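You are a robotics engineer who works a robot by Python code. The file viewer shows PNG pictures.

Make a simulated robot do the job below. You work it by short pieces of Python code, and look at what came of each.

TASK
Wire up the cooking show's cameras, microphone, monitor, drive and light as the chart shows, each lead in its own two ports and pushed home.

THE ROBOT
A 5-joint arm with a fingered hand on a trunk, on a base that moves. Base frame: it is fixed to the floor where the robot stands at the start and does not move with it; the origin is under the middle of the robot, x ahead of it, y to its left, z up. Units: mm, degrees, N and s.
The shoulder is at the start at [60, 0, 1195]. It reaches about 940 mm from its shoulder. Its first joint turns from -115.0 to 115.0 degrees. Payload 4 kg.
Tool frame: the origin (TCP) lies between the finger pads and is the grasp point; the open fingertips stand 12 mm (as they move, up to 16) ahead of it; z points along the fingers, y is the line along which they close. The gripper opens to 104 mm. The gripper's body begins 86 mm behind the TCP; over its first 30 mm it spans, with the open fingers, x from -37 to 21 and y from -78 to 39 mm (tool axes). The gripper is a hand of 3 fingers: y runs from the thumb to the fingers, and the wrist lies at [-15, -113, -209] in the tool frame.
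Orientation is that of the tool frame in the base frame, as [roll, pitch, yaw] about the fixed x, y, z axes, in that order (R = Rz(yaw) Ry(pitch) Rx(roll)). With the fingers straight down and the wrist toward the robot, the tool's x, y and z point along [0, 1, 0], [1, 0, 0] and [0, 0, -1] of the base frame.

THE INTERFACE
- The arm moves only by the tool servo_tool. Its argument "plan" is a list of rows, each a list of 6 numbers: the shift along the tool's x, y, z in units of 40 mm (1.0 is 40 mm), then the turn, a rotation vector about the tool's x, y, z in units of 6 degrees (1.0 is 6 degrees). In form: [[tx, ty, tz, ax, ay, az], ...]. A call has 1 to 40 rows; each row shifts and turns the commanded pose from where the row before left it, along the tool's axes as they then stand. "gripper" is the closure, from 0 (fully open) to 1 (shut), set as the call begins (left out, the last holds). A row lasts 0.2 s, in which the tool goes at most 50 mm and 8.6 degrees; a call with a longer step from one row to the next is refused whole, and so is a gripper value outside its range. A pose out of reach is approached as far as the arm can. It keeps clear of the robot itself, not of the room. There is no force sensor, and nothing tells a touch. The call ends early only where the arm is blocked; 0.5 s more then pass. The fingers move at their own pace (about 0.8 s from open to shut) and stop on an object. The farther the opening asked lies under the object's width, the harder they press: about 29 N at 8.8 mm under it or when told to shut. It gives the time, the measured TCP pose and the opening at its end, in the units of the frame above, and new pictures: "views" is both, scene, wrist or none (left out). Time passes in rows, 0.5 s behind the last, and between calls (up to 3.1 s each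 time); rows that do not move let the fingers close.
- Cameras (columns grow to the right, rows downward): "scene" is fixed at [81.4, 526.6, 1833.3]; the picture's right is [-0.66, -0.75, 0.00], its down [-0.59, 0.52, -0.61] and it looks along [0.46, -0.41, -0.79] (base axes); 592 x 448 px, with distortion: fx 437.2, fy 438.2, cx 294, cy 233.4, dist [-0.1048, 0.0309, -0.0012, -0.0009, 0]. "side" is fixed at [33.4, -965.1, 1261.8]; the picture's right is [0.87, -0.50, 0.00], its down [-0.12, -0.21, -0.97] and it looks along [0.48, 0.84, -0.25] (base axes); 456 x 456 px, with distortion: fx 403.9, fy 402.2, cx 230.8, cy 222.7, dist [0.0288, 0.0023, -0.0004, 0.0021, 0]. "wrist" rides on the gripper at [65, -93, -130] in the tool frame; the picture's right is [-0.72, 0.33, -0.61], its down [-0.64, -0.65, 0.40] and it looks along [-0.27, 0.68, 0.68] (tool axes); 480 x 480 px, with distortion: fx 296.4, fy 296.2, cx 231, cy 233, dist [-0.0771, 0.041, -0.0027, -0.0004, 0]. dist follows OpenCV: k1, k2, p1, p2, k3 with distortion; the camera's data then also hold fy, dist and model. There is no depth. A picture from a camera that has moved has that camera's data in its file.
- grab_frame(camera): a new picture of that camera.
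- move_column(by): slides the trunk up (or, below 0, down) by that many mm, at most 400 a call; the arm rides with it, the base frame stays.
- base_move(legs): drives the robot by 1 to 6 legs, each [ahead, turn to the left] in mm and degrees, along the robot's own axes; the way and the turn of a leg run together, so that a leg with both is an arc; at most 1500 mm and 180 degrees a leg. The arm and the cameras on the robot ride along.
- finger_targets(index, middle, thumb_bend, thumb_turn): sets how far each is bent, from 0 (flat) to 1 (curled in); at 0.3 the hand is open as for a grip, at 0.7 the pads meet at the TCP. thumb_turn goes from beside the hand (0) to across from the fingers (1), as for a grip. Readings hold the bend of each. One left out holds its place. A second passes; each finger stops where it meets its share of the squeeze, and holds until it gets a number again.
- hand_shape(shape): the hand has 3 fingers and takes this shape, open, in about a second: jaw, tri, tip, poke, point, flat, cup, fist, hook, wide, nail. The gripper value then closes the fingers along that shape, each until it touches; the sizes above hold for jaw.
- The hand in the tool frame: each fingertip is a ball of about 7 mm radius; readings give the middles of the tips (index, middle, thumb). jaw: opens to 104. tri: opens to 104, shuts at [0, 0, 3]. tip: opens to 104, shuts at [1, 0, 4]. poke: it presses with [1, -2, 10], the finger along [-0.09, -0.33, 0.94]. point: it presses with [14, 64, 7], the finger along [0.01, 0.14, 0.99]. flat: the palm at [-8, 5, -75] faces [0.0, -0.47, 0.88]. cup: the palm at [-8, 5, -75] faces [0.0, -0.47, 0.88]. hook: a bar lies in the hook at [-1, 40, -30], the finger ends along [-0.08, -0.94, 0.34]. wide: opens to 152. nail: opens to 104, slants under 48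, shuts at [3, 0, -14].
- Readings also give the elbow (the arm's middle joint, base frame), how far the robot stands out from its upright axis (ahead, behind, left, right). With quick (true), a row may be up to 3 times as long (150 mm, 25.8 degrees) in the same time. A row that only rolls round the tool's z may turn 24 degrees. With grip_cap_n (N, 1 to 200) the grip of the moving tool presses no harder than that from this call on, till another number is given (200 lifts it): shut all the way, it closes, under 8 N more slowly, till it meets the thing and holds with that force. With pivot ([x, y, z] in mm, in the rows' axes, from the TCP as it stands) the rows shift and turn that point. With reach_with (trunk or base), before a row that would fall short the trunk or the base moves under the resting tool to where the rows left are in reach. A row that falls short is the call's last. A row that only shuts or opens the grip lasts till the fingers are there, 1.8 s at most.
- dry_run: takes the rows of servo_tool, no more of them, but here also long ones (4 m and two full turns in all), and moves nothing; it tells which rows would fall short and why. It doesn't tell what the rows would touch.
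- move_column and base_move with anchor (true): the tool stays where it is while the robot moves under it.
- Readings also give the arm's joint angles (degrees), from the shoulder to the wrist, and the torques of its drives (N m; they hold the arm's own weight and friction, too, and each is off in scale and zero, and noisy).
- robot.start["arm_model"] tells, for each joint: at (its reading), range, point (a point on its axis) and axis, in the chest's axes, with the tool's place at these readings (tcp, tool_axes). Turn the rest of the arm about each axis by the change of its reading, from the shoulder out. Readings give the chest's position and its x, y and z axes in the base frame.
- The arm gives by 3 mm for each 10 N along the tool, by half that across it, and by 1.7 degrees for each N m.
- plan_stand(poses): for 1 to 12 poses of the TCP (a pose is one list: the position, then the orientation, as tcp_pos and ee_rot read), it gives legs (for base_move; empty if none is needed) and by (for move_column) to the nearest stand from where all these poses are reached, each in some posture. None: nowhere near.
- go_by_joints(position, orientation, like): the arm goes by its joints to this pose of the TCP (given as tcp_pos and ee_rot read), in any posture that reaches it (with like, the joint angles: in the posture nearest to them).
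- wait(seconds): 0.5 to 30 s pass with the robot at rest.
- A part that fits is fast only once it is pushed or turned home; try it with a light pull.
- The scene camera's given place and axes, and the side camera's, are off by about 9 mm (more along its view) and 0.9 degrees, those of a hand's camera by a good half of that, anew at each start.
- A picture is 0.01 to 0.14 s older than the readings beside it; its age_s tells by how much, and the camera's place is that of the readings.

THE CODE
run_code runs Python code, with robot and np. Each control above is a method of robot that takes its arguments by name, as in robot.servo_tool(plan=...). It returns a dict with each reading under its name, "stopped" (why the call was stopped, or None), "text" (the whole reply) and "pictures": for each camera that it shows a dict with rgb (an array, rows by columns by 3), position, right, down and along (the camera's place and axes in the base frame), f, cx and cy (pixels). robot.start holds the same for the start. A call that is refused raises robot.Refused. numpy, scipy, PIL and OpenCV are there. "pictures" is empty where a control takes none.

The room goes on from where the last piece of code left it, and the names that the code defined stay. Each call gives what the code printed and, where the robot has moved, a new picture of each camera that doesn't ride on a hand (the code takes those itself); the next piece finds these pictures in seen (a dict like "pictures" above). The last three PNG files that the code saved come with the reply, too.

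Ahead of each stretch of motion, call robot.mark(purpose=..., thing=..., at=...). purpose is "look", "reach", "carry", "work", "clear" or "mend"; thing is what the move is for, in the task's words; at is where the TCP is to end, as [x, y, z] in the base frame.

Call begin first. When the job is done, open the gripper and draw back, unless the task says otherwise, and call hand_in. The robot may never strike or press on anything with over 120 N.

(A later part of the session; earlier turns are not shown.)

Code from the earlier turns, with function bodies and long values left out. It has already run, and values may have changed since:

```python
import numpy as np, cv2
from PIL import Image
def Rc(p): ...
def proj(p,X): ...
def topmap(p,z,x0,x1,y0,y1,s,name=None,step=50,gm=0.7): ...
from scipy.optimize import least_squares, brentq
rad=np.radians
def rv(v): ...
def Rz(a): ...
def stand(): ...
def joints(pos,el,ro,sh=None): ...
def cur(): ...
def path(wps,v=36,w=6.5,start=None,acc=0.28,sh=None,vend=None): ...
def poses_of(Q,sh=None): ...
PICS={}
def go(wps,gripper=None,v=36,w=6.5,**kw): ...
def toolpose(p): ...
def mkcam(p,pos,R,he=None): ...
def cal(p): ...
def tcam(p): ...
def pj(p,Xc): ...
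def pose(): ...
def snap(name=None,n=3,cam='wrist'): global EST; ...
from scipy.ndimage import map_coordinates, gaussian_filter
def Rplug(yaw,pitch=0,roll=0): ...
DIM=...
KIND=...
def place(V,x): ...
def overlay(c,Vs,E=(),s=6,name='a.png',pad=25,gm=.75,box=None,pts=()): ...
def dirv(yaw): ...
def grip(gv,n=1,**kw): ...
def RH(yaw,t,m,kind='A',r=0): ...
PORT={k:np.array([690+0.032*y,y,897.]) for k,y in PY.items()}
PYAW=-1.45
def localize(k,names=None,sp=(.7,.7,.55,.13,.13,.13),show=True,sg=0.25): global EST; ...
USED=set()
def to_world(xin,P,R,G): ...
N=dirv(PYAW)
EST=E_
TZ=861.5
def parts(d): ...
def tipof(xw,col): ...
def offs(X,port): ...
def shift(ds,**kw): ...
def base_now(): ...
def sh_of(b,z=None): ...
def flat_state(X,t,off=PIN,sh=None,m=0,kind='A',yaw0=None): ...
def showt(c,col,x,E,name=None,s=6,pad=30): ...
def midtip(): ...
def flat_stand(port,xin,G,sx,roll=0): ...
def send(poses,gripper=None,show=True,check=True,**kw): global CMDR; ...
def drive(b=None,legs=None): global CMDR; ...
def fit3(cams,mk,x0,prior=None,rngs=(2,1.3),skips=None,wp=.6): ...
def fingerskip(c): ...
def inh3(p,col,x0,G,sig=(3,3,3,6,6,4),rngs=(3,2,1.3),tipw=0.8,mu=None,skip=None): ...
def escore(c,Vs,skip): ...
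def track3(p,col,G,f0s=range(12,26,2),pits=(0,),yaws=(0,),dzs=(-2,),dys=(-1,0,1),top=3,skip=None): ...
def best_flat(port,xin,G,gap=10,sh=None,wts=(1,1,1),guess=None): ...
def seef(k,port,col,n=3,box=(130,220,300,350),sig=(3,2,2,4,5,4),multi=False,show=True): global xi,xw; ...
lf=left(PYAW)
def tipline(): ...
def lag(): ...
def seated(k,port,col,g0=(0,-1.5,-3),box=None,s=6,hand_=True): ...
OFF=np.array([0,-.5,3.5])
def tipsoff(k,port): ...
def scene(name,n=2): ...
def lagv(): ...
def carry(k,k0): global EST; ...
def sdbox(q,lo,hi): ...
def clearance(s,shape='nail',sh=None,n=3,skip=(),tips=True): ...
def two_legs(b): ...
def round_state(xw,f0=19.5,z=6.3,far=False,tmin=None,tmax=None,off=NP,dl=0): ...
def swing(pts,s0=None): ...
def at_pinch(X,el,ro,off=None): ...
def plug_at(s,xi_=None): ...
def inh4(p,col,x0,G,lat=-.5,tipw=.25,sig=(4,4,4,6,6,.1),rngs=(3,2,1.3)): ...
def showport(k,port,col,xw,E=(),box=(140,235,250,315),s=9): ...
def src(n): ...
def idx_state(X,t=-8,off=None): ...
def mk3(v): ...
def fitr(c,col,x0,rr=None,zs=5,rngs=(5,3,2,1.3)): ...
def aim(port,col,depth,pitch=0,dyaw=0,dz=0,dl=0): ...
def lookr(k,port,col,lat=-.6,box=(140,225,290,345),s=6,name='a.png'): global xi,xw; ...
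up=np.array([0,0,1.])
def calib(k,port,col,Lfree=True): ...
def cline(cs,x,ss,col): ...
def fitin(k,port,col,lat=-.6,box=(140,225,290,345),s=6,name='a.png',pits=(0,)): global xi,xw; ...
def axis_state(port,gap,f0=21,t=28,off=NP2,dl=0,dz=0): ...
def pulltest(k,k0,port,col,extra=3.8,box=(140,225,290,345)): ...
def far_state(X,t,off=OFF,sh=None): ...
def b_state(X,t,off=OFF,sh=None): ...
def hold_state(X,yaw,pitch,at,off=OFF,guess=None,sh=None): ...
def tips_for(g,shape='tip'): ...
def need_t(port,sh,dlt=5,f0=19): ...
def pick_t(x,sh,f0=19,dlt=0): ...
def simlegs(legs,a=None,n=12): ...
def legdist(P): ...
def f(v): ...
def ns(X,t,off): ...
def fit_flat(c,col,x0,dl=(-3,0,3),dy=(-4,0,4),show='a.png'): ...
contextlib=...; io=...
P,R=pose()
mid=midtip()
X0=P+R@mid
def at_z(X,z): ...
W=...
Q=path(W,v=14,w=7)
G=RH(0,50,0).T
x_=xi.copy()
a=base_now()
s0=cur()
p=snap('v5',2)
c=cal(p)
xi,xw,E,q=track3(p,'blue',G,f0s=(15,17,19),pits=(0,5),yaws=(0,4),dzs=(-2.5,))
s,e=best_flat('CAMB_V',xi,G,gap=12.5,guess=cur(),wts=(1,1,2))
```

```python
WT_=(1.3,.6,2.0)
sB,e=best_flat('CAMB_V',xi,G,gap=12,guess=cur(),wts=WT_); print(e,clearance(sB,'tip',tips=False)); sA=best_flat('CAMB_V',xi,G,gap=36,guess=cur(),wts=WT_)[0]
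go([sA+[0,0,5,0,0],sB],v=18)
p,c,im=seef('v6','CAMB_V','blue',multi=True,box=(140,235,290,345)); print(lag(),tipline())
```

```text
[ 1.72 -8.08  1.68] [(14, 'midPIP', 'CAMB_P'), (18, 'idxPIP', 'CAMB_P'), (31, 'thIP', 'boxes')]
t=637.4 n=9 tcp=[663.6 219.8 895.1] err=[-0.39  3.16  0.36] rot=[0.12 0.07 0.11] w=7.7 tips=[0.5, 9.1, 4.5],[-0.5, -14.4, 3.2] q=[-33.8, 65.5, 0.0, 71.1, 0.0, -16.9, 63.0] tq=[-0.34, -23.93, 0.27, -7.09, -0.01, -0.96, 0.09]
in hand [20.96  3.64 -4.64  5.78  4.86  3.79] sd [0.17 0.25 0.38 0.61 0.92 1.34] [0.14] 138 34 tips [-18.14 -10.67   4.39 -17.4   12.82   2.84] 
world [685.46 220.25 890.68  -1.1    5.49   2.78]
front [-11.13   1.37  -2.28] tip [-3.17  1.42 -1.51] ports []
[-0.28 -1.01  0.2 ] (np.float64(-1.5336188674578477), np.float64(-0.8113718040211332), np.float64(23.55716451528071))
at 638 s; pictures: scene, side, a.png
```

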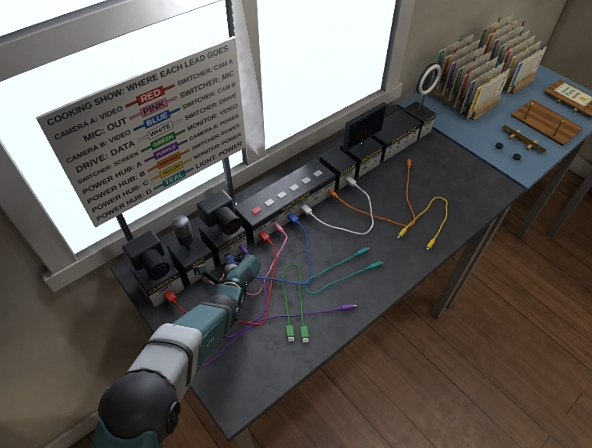

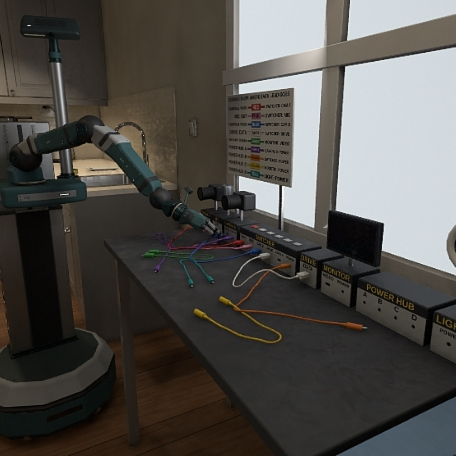

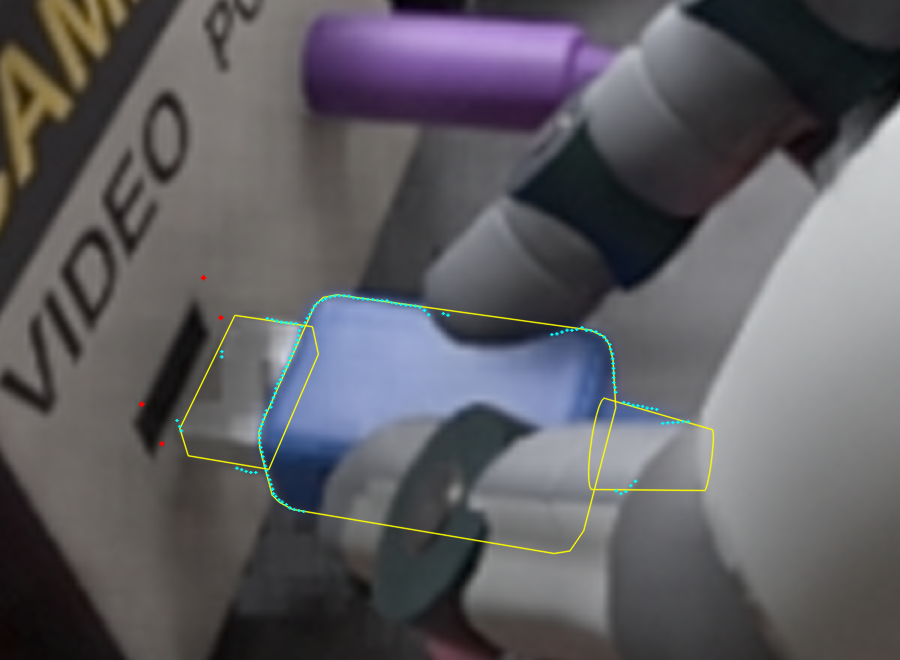

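```python
def locman(k,ob,k0=None,sp=(.7,.7,.55,.13,.13,.13),sg=.25):
    global EST
    p=PICS[k]
    if k0: carry(k,k0); P0,R0_=p['fit']
    else: P0,R0_=toolpose(p)
    X=np.array([PORT[n] for n in ob]); U=np.array(list(ob.values()),float)
    def f(d):
        c=mkcam(p,P0+d[:3],rv(rad(d[3:]))@R0_); return np.r_[((pj(c,(X-c['position'])@Rc(c))-U)/sg).ravel(),d/sp]
    d=least_squares(f,np.zeros(6)).x; p['fit']=(P0+d[:3],rv(rad(d[3:]))@R0_); EST=p['fit']; print('locman',d)
carry('v6','v5'); c=cal(PICS['v6']); print(np.ravel(proj(c,PORT['CAMB_V'])))
locman('v6',{'CAMB_V':(168.4,297.3)},'v5')
def showflat(k,port,col,box=(140,235,290,345),name='a.png',E=()):
    global xw
    c=cal(PICS[k]); xw=to_world(xi,c['P'],c['R'],G); d=DIM[KIND[col]]; hw=np.array([[0,sy*(d['pw']/2+.3),sz*2.45] for sy,sz in((1,1),(1,-1),(-1,-1),(-1,1),(1,1))])
    print('ypr',xw[3:]-[PYAW,0,0],'front',offs(xw[:3],port),'tip',offs(tipof(xw,col),port))
    return overlay(c,[place(V,xw) for V in parts(d)],E,s=6,name=name,box=np.array(box),pts=list(PORT[port]+hw@Rz(PYAW).T))
showflat('v6','CAMB_V','blue');
p=PICS['v6']; x2,sd,E,res,q=inh3(p,'blue',xi,G,sig=(3,3,3,6,6,6),tipw=.25); c=cal(p); xw2=to_world(x2,c['P'],c['R'],G); print(x2,res,q.ravel(),xw2[3:],offs(tipof(xw2,'blue'),'CAMB_V'))
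```

```text
[170.76 297.11]
locman [-1.17 -0.44 -0.25 -0.    0.01 -0.01]
ypr [0.32 5.55 2.83] front [-11.46  -0.45  -1.88] tip [-3.5  -0.41 -1.1 ]
[20.47  4.39 -3.49  6.78  6.53  5.21] [0.15] [-17.95 -11.1    4.07 -16.8   12.32   1.87] [-0.11  7.2   4.24] [-3.95  0.56  0.25]
at 638 s; pictures: a.png
```

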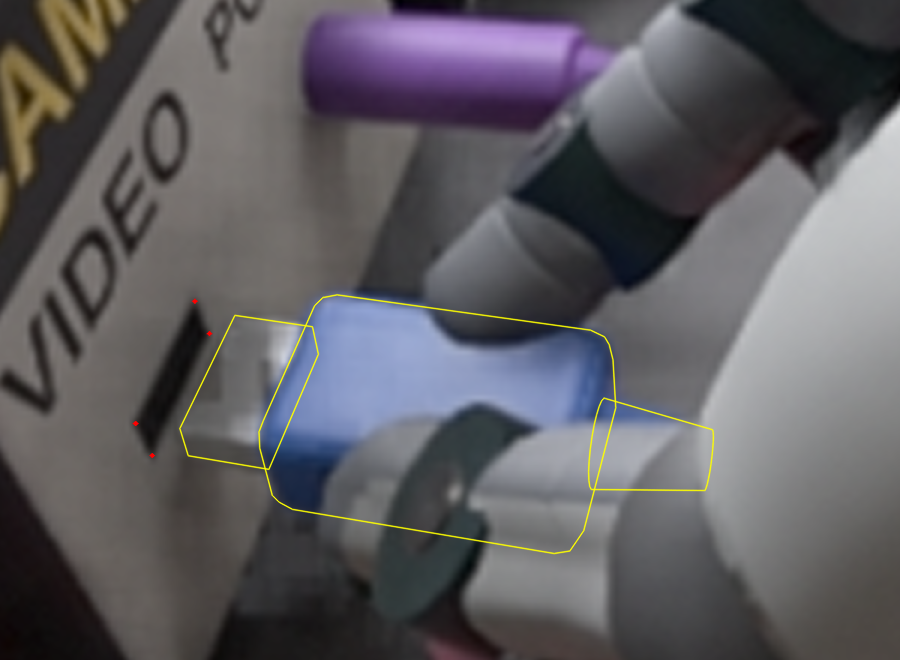

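```python
xi=(xi+x2)/2
robot.mark(purpose='work',thing='blue lead',at=[float(v) for v in cur()[:3]+N*12])
shift([N*1.8-lf*.3+up*.1,N*3.7-lf*.4+up*.2,N*5.4-lf*.4+up*.3])
def lookf(k,k0,port,col,box=(140,235,290,345),multi=True):
    global xi
    p=snap(k,3); 
    if localize(k,show=False) is None: carry(k,k0)
    c=cal(p); f0=np.linalg.norm(xi[:3]-(p['tips'][0]+p['tips'][2])/2@G)
    with contextlib.redirect_stdout(io.StringIO()):
        xi,xw_,E,q=track3(p,col,G,f0s=f0+np.array([-2,0,1.5]),pits=xi[4]+np.array([-5,0,5]),yaws=xi[3]+np.array([-3,0,3]),dzs=(-2.5,))
    print('xi',xi,'tips',q.ravel(),'lag',lag(),list(p.get('ports',[])))
    return showflat(k,port,col,box,E=E)
lookf('v7','v6','CAMB_V','blue');
```

```text
t=638.6 n=3 tcp=[668.5 218.5 894.6] err=[-0.68  1.57 -1.18] rot=[ 0.22 -0.19 -0.04] w=7.7 tips=[0.5, 9.1, 4.5],[-0.5, -14.4, 3.2] q=[-34.0, 66.0, 0.0, 70.0, 0.0, -16.3, 63.1] tq=[-1.81, -24.59, 0.13, -6.99, 0.01, -1.09, 0.07]
xi [20.91  3.33 -4.43  5.62  5.98  5.12] tips [-17.98 -10.31   4.76 -17.3   13.14   2.66] lag [0.99 0.41 0.34] ['SW_SCREEN']
ypr [0.3  6.73 4.19] front [-7.11 -0.13 -1.81] tip [ 0.83 -0.09 -0.88]
at 639 s; pictures: scene, side, a.png
```

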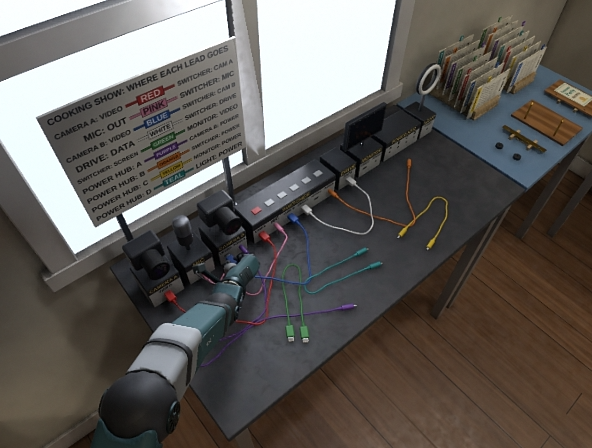

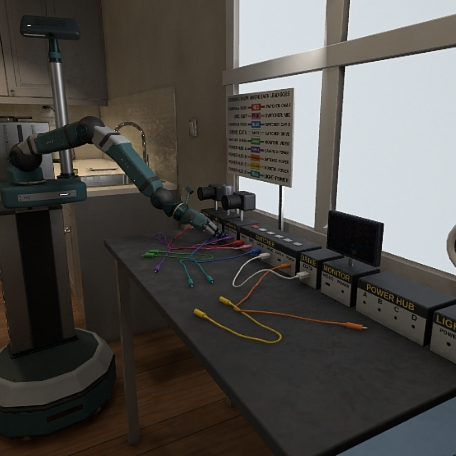

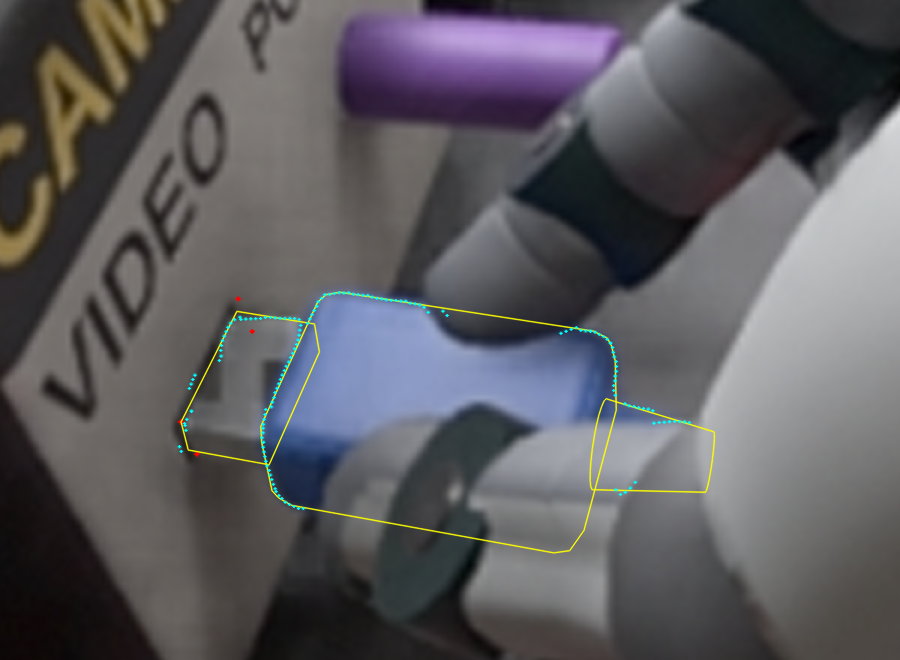

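```python
shift([up*1.0+N*.5,up*1.8+N*1.5,up*2.6+N*2.6,up*3.2+N*3.4])
p=snap('v8',3); carry('v8','v6')
def refit(k,port,col,box=(140,235,290,345)):
    global xi
    p=PICS[k]; f0=np.linalg.norm(xi[:3]-(p['tips'][0]+p['tips'][2])/2@G)
    with contextlib.redirect_stdout(io.StringIO()):
        xi,xw_,E,q=track3(p,col,G,f0s=f0+np.array([-2,0,1.5]),pits=xi[4]+np.array([-5,0,5]),yaws=xi[3]+np.array([-3,0,3]),dzs=(-2.5,))
    print('xi',xi,'tips',q.ravel(),'lag',lag(),list(p.get('ports',[])))
    return showflat(k,port,col,box,E=E)
refit('v8','CAMB_V','blue');
```

```text
t=639.9 n=4 tcp=[670.6 219.2 898.6] err=[-1.03  1.37  0.08] rot=[ 0.15  0.01 -0.06] w=7.6 tips=[0.5, 9.1, 4.5],[-0.5, -14.4, 3.2] q=[-34.1, 65.8, 0.0, 69.6, 0.0, -15.6, 63.2] tq=[-2.8, -24.94, 0.03, -7.63, -0.02, -1.27, 0.16]
xi [19.55  3.28 -7.16  4.92 -3.72 -0.06] tips [-17.05 -10.98   3.54 -16.68  12.57   3.66] lag [ 1.94  1.58 -0.07] []
ypr [-0.4  -2.99 -0.74] front [-6.38 -1.37 -0.84] tip [ 1.61 -1.43 -1.26]
at 640 s; pictures: scene, side, a.png
```

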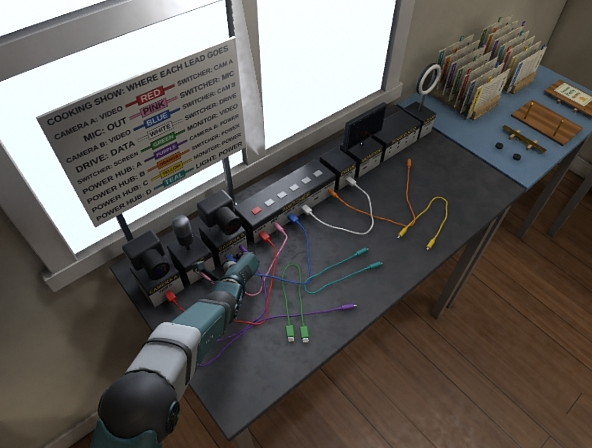

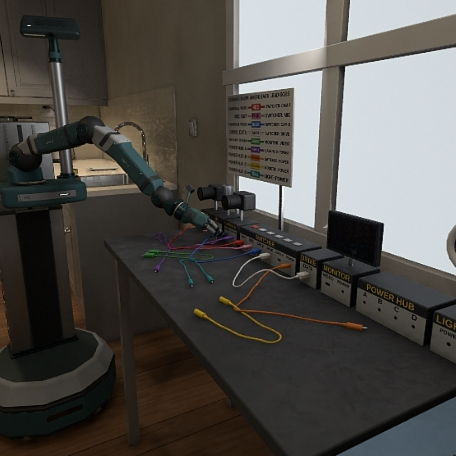

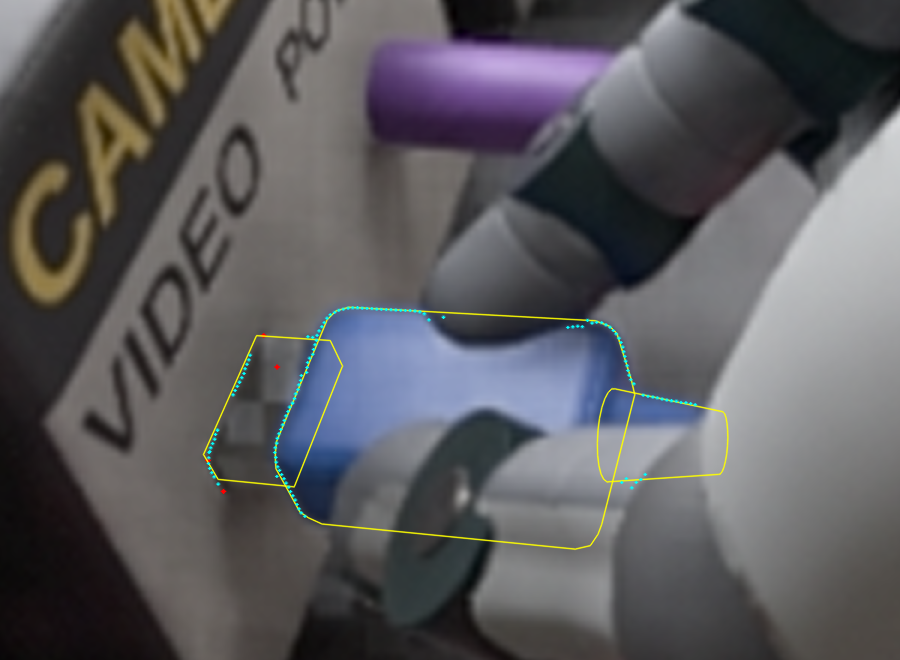

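```python
shift([-up*1.0+N*.4,-up*1.7+N*.8]); grip(1.0,grip_cap_n=200)
p=snap('v9',3); carry('v9','v6'); refit('v9','CAMB_V','blue');
```

```text
t=640.4 n=2 tcp=[670.2 217.3 897.9] err=[-0.86  0.81  0.56] rot=[-0.02  0.02  0.05] w=7.6 tips=[0.5, 9.1, 4.5],[-1.8, -13.8, 3.3] q=[-34.2, 66.1, 0.0, 69.2, 0.0, -15.3, 63.2] tq=[-3.6, -24.19, 0.27, -8.48, -0.02, -1.3, 0.15]
t=641.1 tcp=[672.1, 217.5, 897.8] w=6.0 tips=[[0.5, 9.1, 4.5], [-8.9, -2.1, -58.4], [-1.2, -12.4, 1.9]] bend=[0.68, 1.0, 0.66, 1.0] tq=[-2.94, -23.97, 0.13, -8.05, -0.01, -1.18, 0.14]
xi [18.75  3.3  -6.66  8.27  0.13  0.13] tips [-16.6  -10.1    4.21 -16.56  11.62   4.53] lag [ 0.9   2.18 -1.35] []
ypr [ 3.    0.75 -0.6 ] front [-5.26 -1.91 -1.22] tip [ 2.73 -1.5  -1.11]
at 641 s; pictures: scene, side, a.png
```

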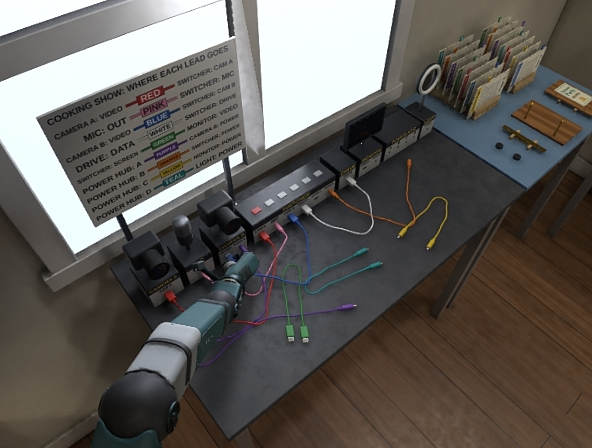

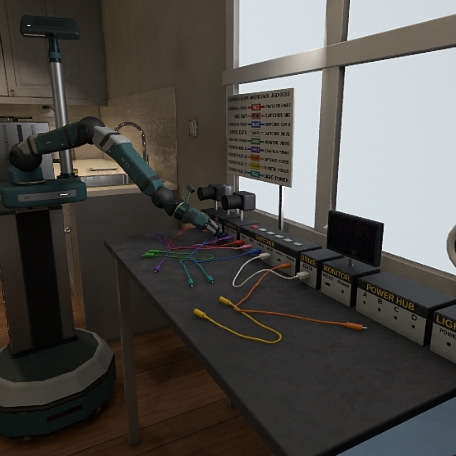

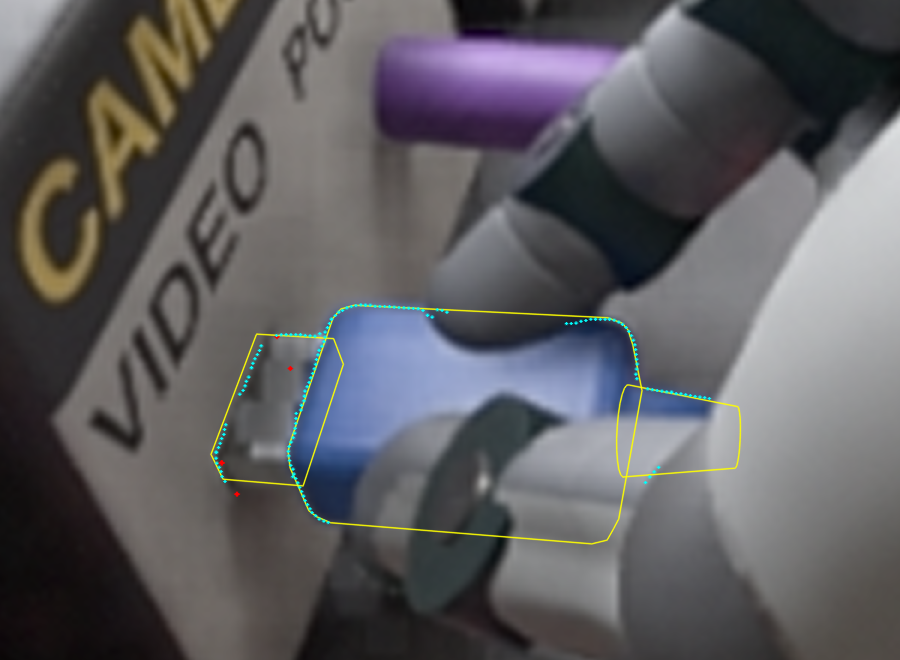

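```python
shift([N*1.5+lf*1.0,N*4.5+lf*1.4-up*.3,N*7.5+lf*1.5-up*.7,N*10.5+lf*1.5-up*1.0,N*13+lf*1.5-up*1.1])
p=snap('v10',3); carry('v10','v6'); print(lag(),tipsoff('v10','CAMB_V'))
Image.fromarray(seated('v10','CAMB_V','blue',g0=(0,-2,-4,-6),box=(140,235,290,345))).save('a.png')
```

```text
t=642.6 n=5 tcp=[677.9 217.7 899.1] err=[-7.3   0.71  2.  ] rot=[ 0.28  0.07 -0.27] w=3.7 tips=[1.3, 11.2, 4.6],[-6.1, -8.4, 0.7] q=[-34.7, 67.0, 0.0, 67.1, 0.0, -13.7, 63.4] tq=[-12.4, -23.36, 0.13, -9.26, -0.01, -1.59, 0.16]
[ 8.86  3.64 -4.1 ] [[-15.4, -14.5, 4.5], [-21.5, 5.7, 1.2]]
v10 CAMB_V gap,lat,z,yaw,pitch,roll [-0.74 -0.03  0.37 -0.19 -0.12 -0.03] sd 0.14 [0.15] 60
at 643 s; pictures: scene, side, a.png
```

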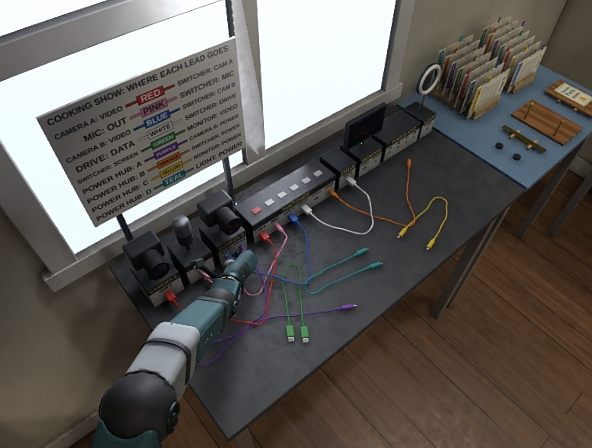

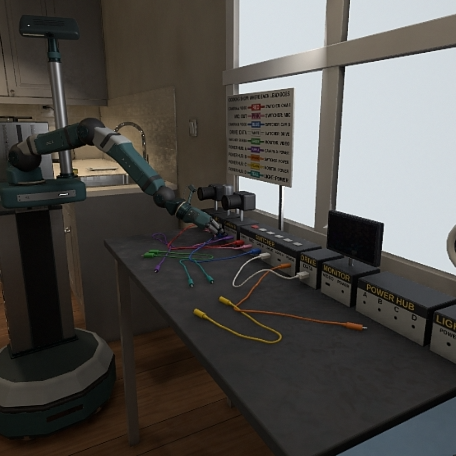

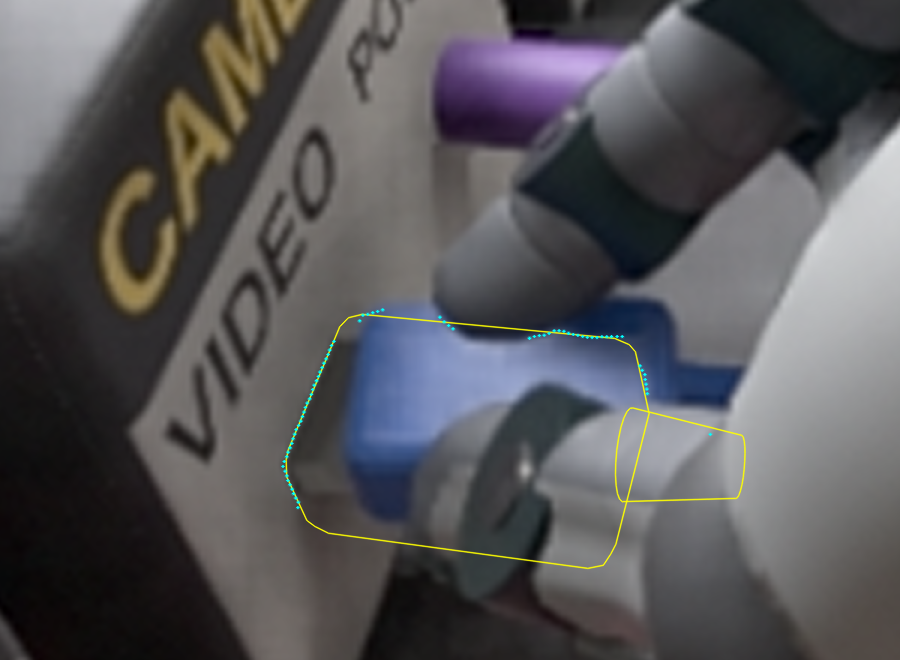

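```python
xi_keep=xi.copy(); xi=xi+[-3,1,0,6,0,0]; refit('v10','CAMB_V','blue')
robot.mark(purpose='mend',thing='blue lead',at=[float(v) for v in cur()[:3]-N*6])
L_=lagv()
shift([-L_*.45,-L_*.85-N*1.5+lf*1.5,-L_*.85-N*3+lf*2.5])
p=snap('v11',3); carry('v11','v6'); xi=xi_keep+[-1,0,0,1,0,0]; refit('v11','CAMB_V','blue');
```

```text
xi [14.39  2.91 -5.92 16.51  4.14  3.61] tips [-13.31 -10.35   5.59 -15.39  10.42   1.26] lag [ 8.86  3.64 -4.1 ] []
ypr [11.7   4.62  3.11] front [-4.21 -1.29  0.58] tip [3.6  0.33 1.22]
t=643.6 n=3 tcp=[675.9 217.8 900.4] err=[ 8.81  1.98 -2.41] rot=[ 0.05 -0.15  0.39] w=3.6 tips=[1.3, 11.2, 4.6],[-3.7, -8.8, 0.3] q=[-34.3, 66.2, 0.0, 68.4, 0.0, -14.4, 63.5] tq=[0.56, -23.59, 0.31, -6.65, -0.04, -0.8, 0.02]
xi [16.42  2.59 -7.3  15.33  1.82  0.39] tips [-15.1  -10.07   5.89 -16.12  10.93   4.72] lag [ 0.41  3.84 -1.53] []
ypr [10.18  2.44 -0.02] front [-4.14 -2.5   0.35] tip [ 3.73 -1.08  0.69]
at 644 s; pictures: scene, side, a.png
```

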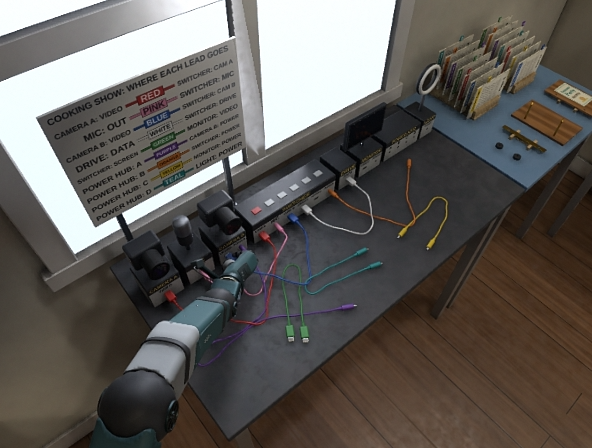

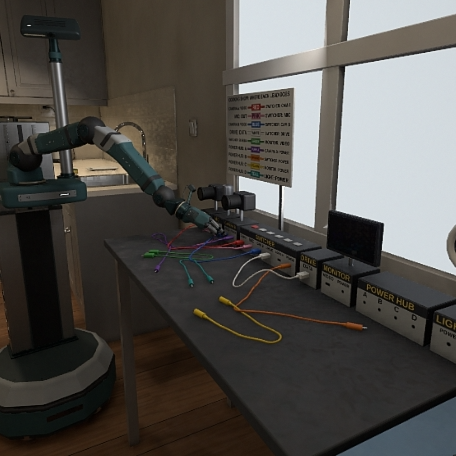

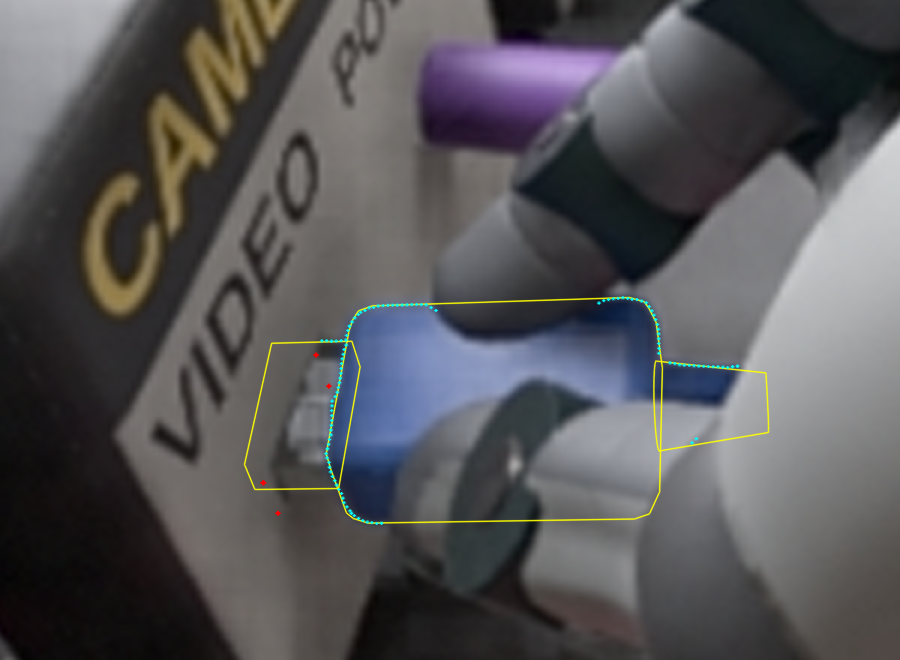

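```python
for dl in (3,0,-2): print(dl,need_t('CAMB_V',stand(),dlt=dl))
print(tipsoff('v11','CAMB_V'))
def port_state(port,gap,f0,t,dl=0,dz=0,off=OFF):
    return flat_state(PORT[port]-N*(gap+f0)+lf*dl+[0,0,dz],t,off=off)
s,y=port_state('CAMB_V',4.1,19.5,41,dl=1.0,dz=-.3); print(s-cur(),y,clearance(s,'tip',n=4,tips=False))
```

```text
3 (45.5, array([-34.,  66.,  66.,  -8.,  59., 622.]), [(6, 'midPIP', 'CAMB_P'), (13, 'idxPIP', 'CAMB_P')])
0 (40.1, array([-34.,  66.,  63.,  -2.,  54., 631.]), [(5, 'midPIP', 'CAMB_P'), (15, 'idxPIP', 'CAMB_P')])
-2 (36.9, array([-34.,  67.,  61.,   2.,  51., 637.]), [(5, 'midPIP', 'CAMB_P'), (16, 'idxPIP', 'CAMB_P')])
[[-17.5, -15.1, 5.6], [-22.1, 5.4, 4.4]]
[-4.98  4.22 -5.11  6.85 -8.17] -2.208987767717012 [(8, 'midPIP', 'CAMB_P'), (15, 'idxPIP', 'CAMB_P'), (25, 'thIP', 'boxes'), (36, 'thMCP', 'MIC')]
at 644 s; pictures: none, as the robot has not moved
```

```python
def rawlag():
    global EST
    e=EST; EST=None; L=lagv(); EST=e; return L
L_=rawlag(); print(L_)
s,y=port_state('CAMB_V',4.1,19.5,40,dl=1.3,dz=-.3); s[:3]-=L_*.8; s0=cur()
send(poses_of([s0+np.r_[-L_*.5,0,0],s0*.6+s*.4+[0,-1,-1.5,0,0],s0*.25+s*.75+[0,-.5,-.7,0,0],s]),gripper=0.765,grip_cap_n=200)
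p=snap('v12',3); carry('v12','v6'); print(tipsoff('v12','CAMB_V'),rawlag())
def socketfit(k,port,col,g0=(-4,),yaws=(0,5,10),pits=(0,6),box=(140,235,290,345),name='a.png'):
    c=cal(PICS[k]); d=DIM[KIND[col]]; Ps=parts(d); fs=fingerskip(tcam(PICS[k])); best=None
    def X(v): return np.r_[PORT[port]+lf*v[1]+[0,0,v[2]]+Rplug(PYAW+v[3],v[4])[:,0]*v[0],PYAW+v[3],v[4],v[5]]
    def mk_(v):
        Vs=[place(V,X(v)) for V in Ps]; Vs[2]=place(Ps[2]*[.01,.3,.3]-[5,0,0],X(v)); return [Vs]
    for g_ in g0:
      for yw in yaws:
        for pt in pits:
            try: x,sd,E,res=fit3([c],mk_,[g_,0,0,yw,pt,0],prior=lambda v:np.r_[v[1:3]/.5,v[3]/8,v[4]/6,v[5]/(2 if 'w' in d else .1)],rngs=(3,2,1.2),skips=[fs])
            except Exception: continue
            sc=escore(c,mk_(x)[0],fs)
            if best is None or sc>best[0]: best=(sc,x,E,res)
    sc,x,E,res=best; print(k,'gap,lat,z,yaw,pitch,roll',x,res,'tips rel plug',((c['P']+c['tips'][[0,2]]@c['R'].T-X(x)[:3])@Rplug(*X(x)[3:])).round(1).tolist())
    overlay(c,mk_(x)[0][:2],E[0],s=6,name=name,box=np.array(box),pts=[PORT[port]]); return x
x=socketfit('v12','CAMB_V','blue',g0=(-4,-6))
```

```text
[ 0.26  1.59 -1.52]
t=644.9 n=4 tcp=[670.  223.1 896.4] err=[-0.53  4.31 -0.16] rot=[ 0.07 -0.1   0.04] w=25.2 tips=[-0.3, 21.2, 4.5],[0.5, -19.9, 3.2] q=[-34.3, 65.3, 0.0, 65.0, 0.0, -2.5, 54.5] tq=[-0.63, -24.51, 0.33, -6.83, -0.02, -0.73, 0.09]
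[[-24.5, -19.7, -0.5], [-24.6, 21.4, 1.1]] [ 0.56 -0.94 -1.22]
v12 gap,lat,z,yaw,pitch,roll [-4.39 -0.32 -0.23  8.35  4.94  1.91] [0.08] tips rel plug [[-22.6, -15.6, 2.6], [-16.6, 25.1, 2.3]]
at 645 s; pictures: scene, side, a.png
```

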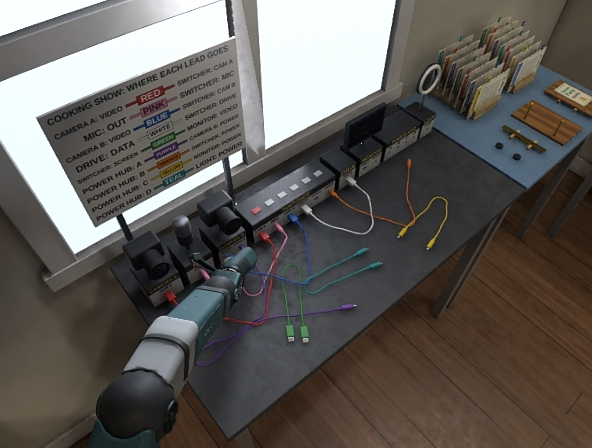

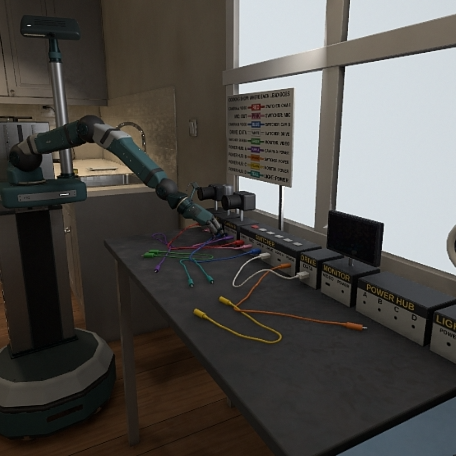

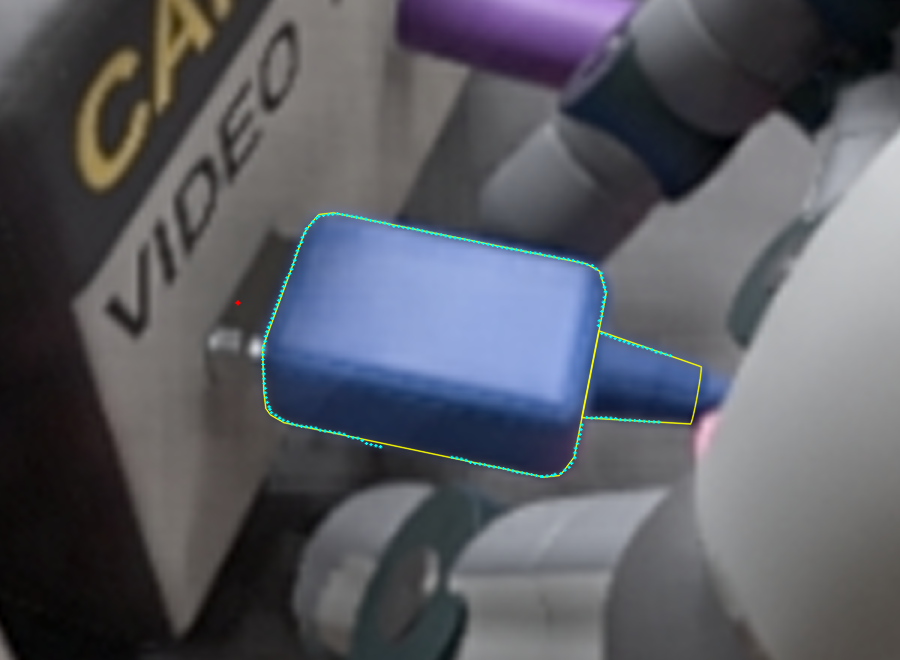

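```python
shift([lf*1.2-up*.8,lf*2.2-up*1.1],gripper=0.80)
grip(1.0,grip_cap_n=6)
shift([up*2.2,up*3])
p=snap('v13',3); carry('v13','v6'); print(tipsoff('v13','CAMB_V'),rawlag())
x=socketfit('v13','CAMB_V','blue',g0=(-4,-6),yaws=(-3,1,5),pits=(0,5))
```

```text
t=645.8 n=2 tcp=[668.1 223.3 894.2] err=[-1.43  0.35 -0.86] rot=[ 0.01 -0.09 -0.07] w=20.6 tips=[0.6, 15.5, 3.6],[1.0, -13.7, 1.5] q=[-34.4, 65.3, 0.0, 65.3, 0.0, -2.9, 54.6] tq=[-2.43, -24.38, 0.28, -6.65, -0.01, -0.66, 0.05]
t=646.4 tcp=[668.2, 223.6, 894.2] w=18.9 tips=[[-0.5, 16.3, 2.8], [-10.0, -3.0, -58.4], [-0.3, -13.8, 1.9]] bend=[0.63, 1.0, 0.64, 1.0] tq=[-2.49, -23.83, 0.15, -7.02, 0.0, -0.63, 0.09]
t=647.3 n=2 tcp=[669.7 223.9 895.2] err=[ 1.5  0.3 -2. ] rot=[ 0.16 -0.01  0.04] w=17.8 tips=[0.2, 15.0, 4.4],[-0.3, -13.8, 1.9] q=[-34.4, 65.1, 0.0, 65.3, 0.0, -2.6, 54.6] tq=[-2.44, -25.71, 0.12, -7.54, 0.0, -1.19, 0.1]
[[-24.1, -12.8, -0.4], [-26.0, 16.0, 1.4]] [0.93 0.6  2.32]
v13 gap,lat,z,yaw,pitch,roll [-4.44 -0.29 -0.4  -1.31  4.1   3.93] [0.12] tips rel plug [[-19.3, -12.9, 2.6], [-21.7, 15.9, 2.6]]
at 647 s; pictures: scene, side, a.png
```

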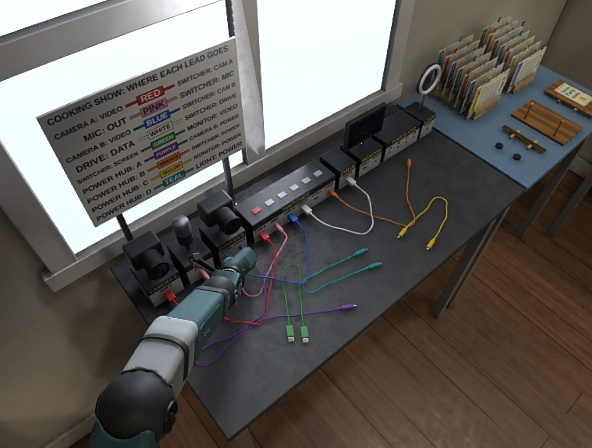

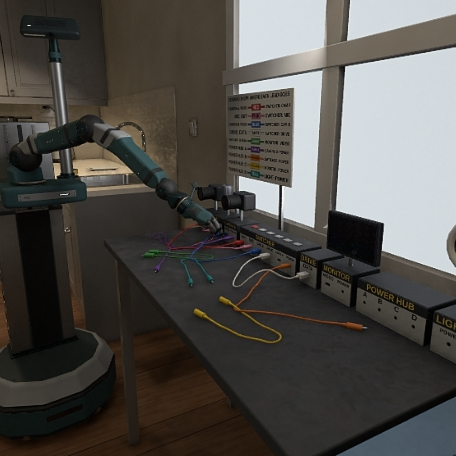

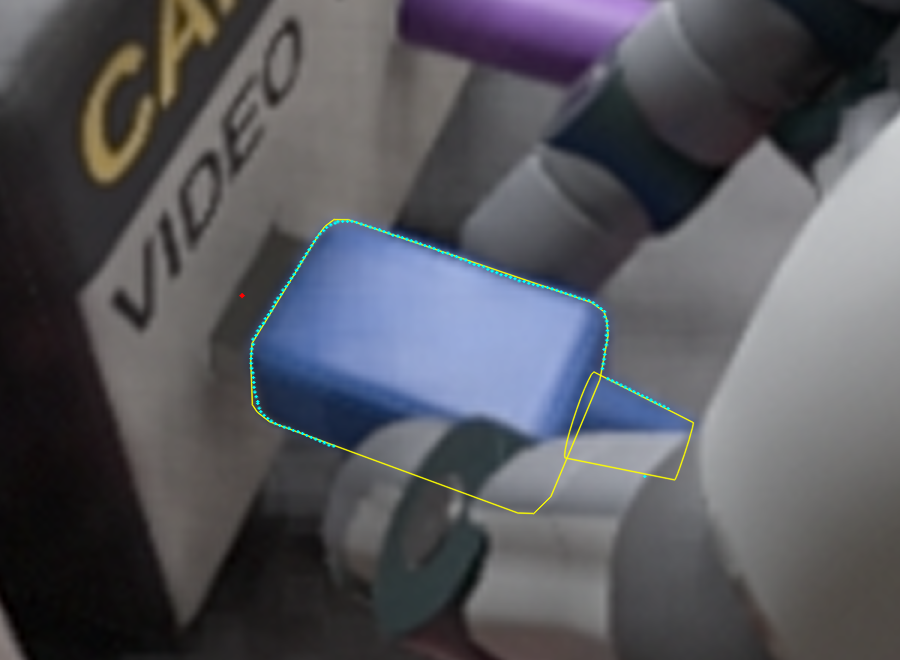

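```python
robot.mark(purpose='work',thing='blue lead',at=[float(v) for v in cur()[:3]+N*5])
grip(1.0,grip_cap_n=200)
shift([N*2.5+lf*.3,N*5.5+lf*.7-up*.4,N*8.5+lf*1.1-up*.9,N*11+lf*1.3-up*1.3])
p=snap('v14',3); carry('v14','v6'); print(tipsoff('v14','CAMB_V'),rawlag())
x=socketfit('v14','CAMB_V','blue',g0=(0,-2,-4),yaws=(-2,2,6),pits=(0,4))
```

```text
t=648.0 tcp=[669.4, 223.4, 895.6] w=16.0 tips=[[1.6, 14.9, 3.0], [-9.4, -2.8, -58.1], [0.4, -12.8, 2.6]] bend=[0.64, 1.0, 0.65, 1.0] tq=[-2.13, -24.61, 0.28, -7.3, -0.01, -0.91, 0.09]
t=649.1 n=4 tcp=[677.  223.4 897. ] err=[-3.43 -1.02  2.7 ] rot=[ 0.19  0.16 -0.19] w=15.5 tips=[1.5, 15.0, 4.6],[-1.1, -10.4, 0.5] q=[-34.8, 66.0, 0.0, 63.4, 0.0, -1.3, 54.6] tq=[-10.06, -25.53, 0.2, -8.02, -0.02, -1.41, 0.23]
[[-16.0, -12.8, 1.6], [-20.7, 12.6, 3.3]] [ 4.98  2.   -0.62]
v14 gap,lat,z,yaw,pitch,roll [ 0.89 -0.25 -0.16  1.28  1.4   1.97] [0.15] tips rel plug [[-17.1, -12.1, 2.6], [-21.2, 13.4, 3.5]]
at 649 s; pictures: scene, side, a.png
```

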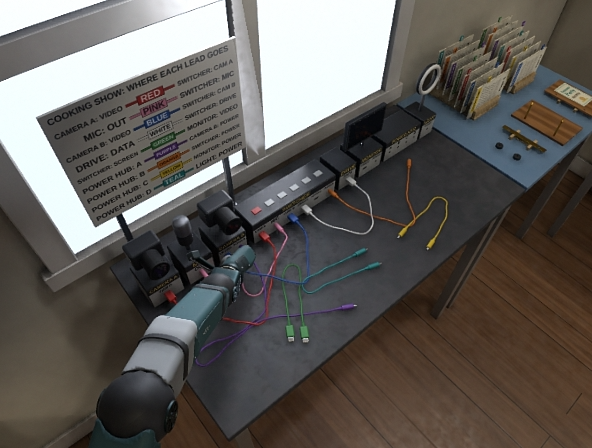

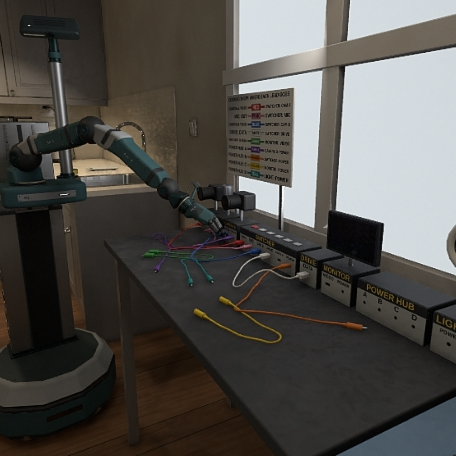

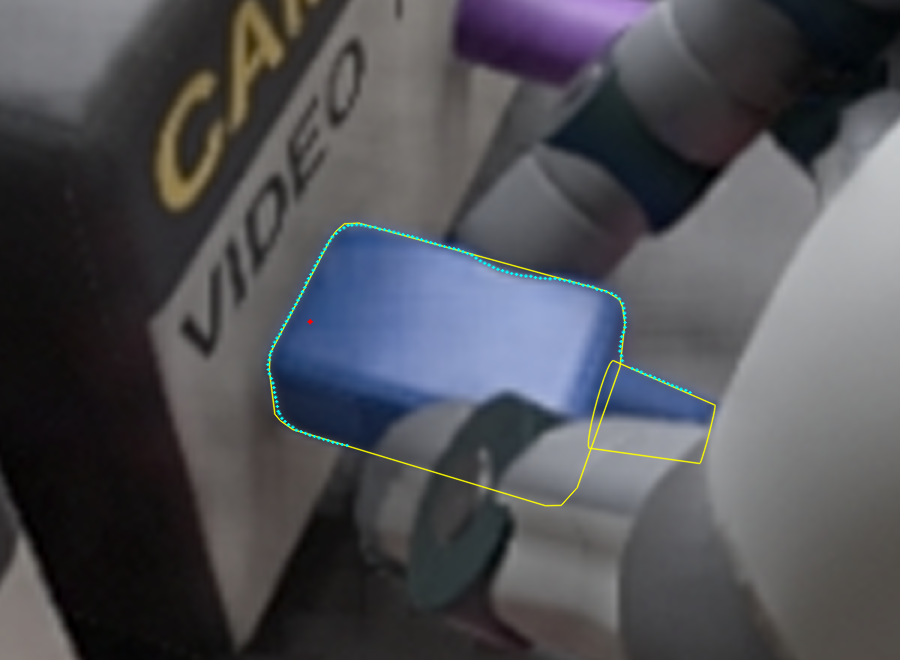

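```python
def regface(k,k0,port,ys=(-25,18),zs=(4,40),show=False,sp=(1.2,1.2,1.0,.15,.15,.15)):
    """place picture k by matching the lettering on the box face with picture k0"""
    global EST
    c0=cal(PICS[k0]); p=PICS[k]; carry(k,k0); P0,R0_=p['fit']
    Y,Z=np.meshgrid(np.arange(ys[0],ys[1],.6),np.arange(zs[0],zs[1],.9)); X=PORT[port]+Y.ravel()[:,None]*lf+Z.ravel()[:,None]*up
    def lg(q,s): a=np.log(q['f32'].mean(2)+8); return gaussian_filter(a,s)-gaussian_filter(a,6)
    d=np.zeros(6)
    for s in (2.0,1.0):
        A,B=lg(PICS[k0],s),lg(p,s); U0=pj(c0,(X-c0['position'])@Rc(c0)); a=map_coordinates(A,[U0[:,1],U0[:,0]],order=1)
        def f(d):
            c=mkcam(p,P0+d[:3],rv(rad(d[3:]))@R0_); U=pj(c,(X-c['position'])@Rc(c)); b=map_coordinates(B,[U[:,1],U[:,0]],order=1,mode='nearest')
            return np.r_[(b/b.std()-a/a.std())*.6,d/sp]
        r=least_squares(f,d,loss='soft_l1',x_scale=np.array(sp),diff_step=None,jac='3-point'); d=r.x
    p['fit']=(P0+d[:3],rv(rad(d[3:]))@R0_); EST=p['fit']; print('regface',k,d,'rms',np.sqrt(np.mean(r.fun[:-6]**2)).round(2))
L_=rawlag(); shift([-L_*.6,-L_-N*2.2,-L_-N*4.4])
p=snap('v15',3); regface('v15','v6','CAMB_V',zs=(7,36)); print(rawlag())
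x=socketfit('v15','CAMB_V','blue',g0=(0,-2),yaws=(-2,2),pits=(0,))
```

```text
t=650.1 n=3 tcp=[673.9 222.6 895.5] err=[ 6.8   3.18 -2.35] rot=[-0.22 -0.04  0.48] w=15.0 tips=[0.3, 14.2, 3.9],[1.7, -12.2, 2.4] q=[-34.5, 65.5, 0.0, 64.3, 0.0, -1.9, 54.6] tq=[0.72, -24.7, 0.32, -6.61, -0.02, -0.4, 0.01]
regface v15 [ 0.04  0.61  0.29 -0.   -0.02 -0.03] rms 0.17
[-1.92  1.53  1.52]
v15 gap,lat,z,yaw,pitch,roll [ 0.42 -0.06 -0.74  0.3   2.75  3.51] [0.14] tips rel plug [[-20.5, -11.7, 2.8], [-20.1, 14.8, 3.3]]
at 650 s; pictures: scene, side, a.png
```

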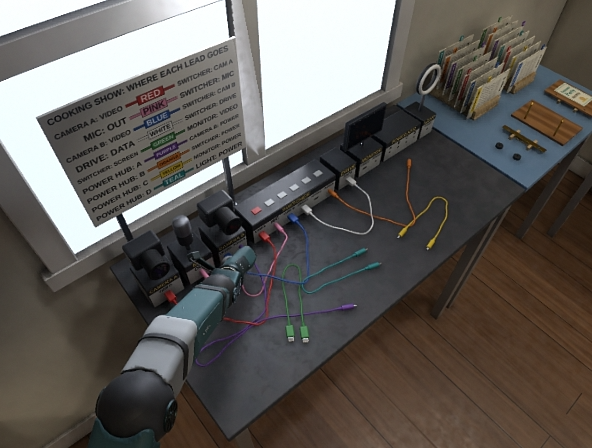

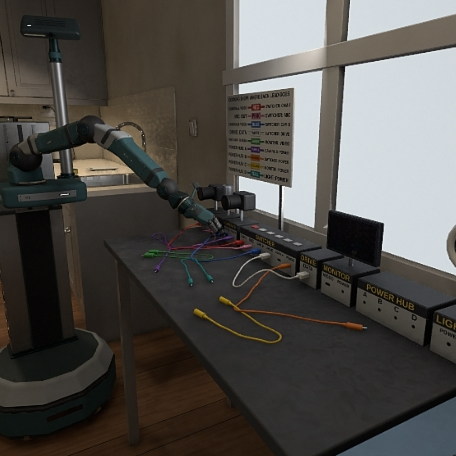

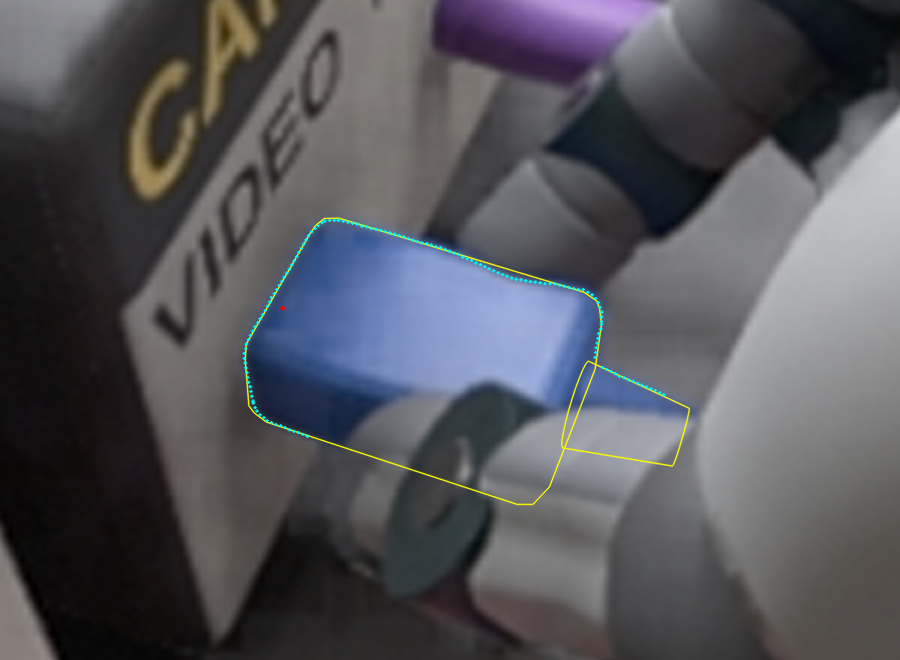

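```python
USED.add('CAMB_V')
cs=scene('d22',n=10)
Image.fromarray(topmap(cs,TZ+4,300,720,-300,400,2,step=50)).save('a.png')
Image.fromarray(topmap(cs,TZ+3,420,620,-120,240,4,step=20)).save('b.png')
```

```text
at 650 s; pictures: a.png, b.png
```

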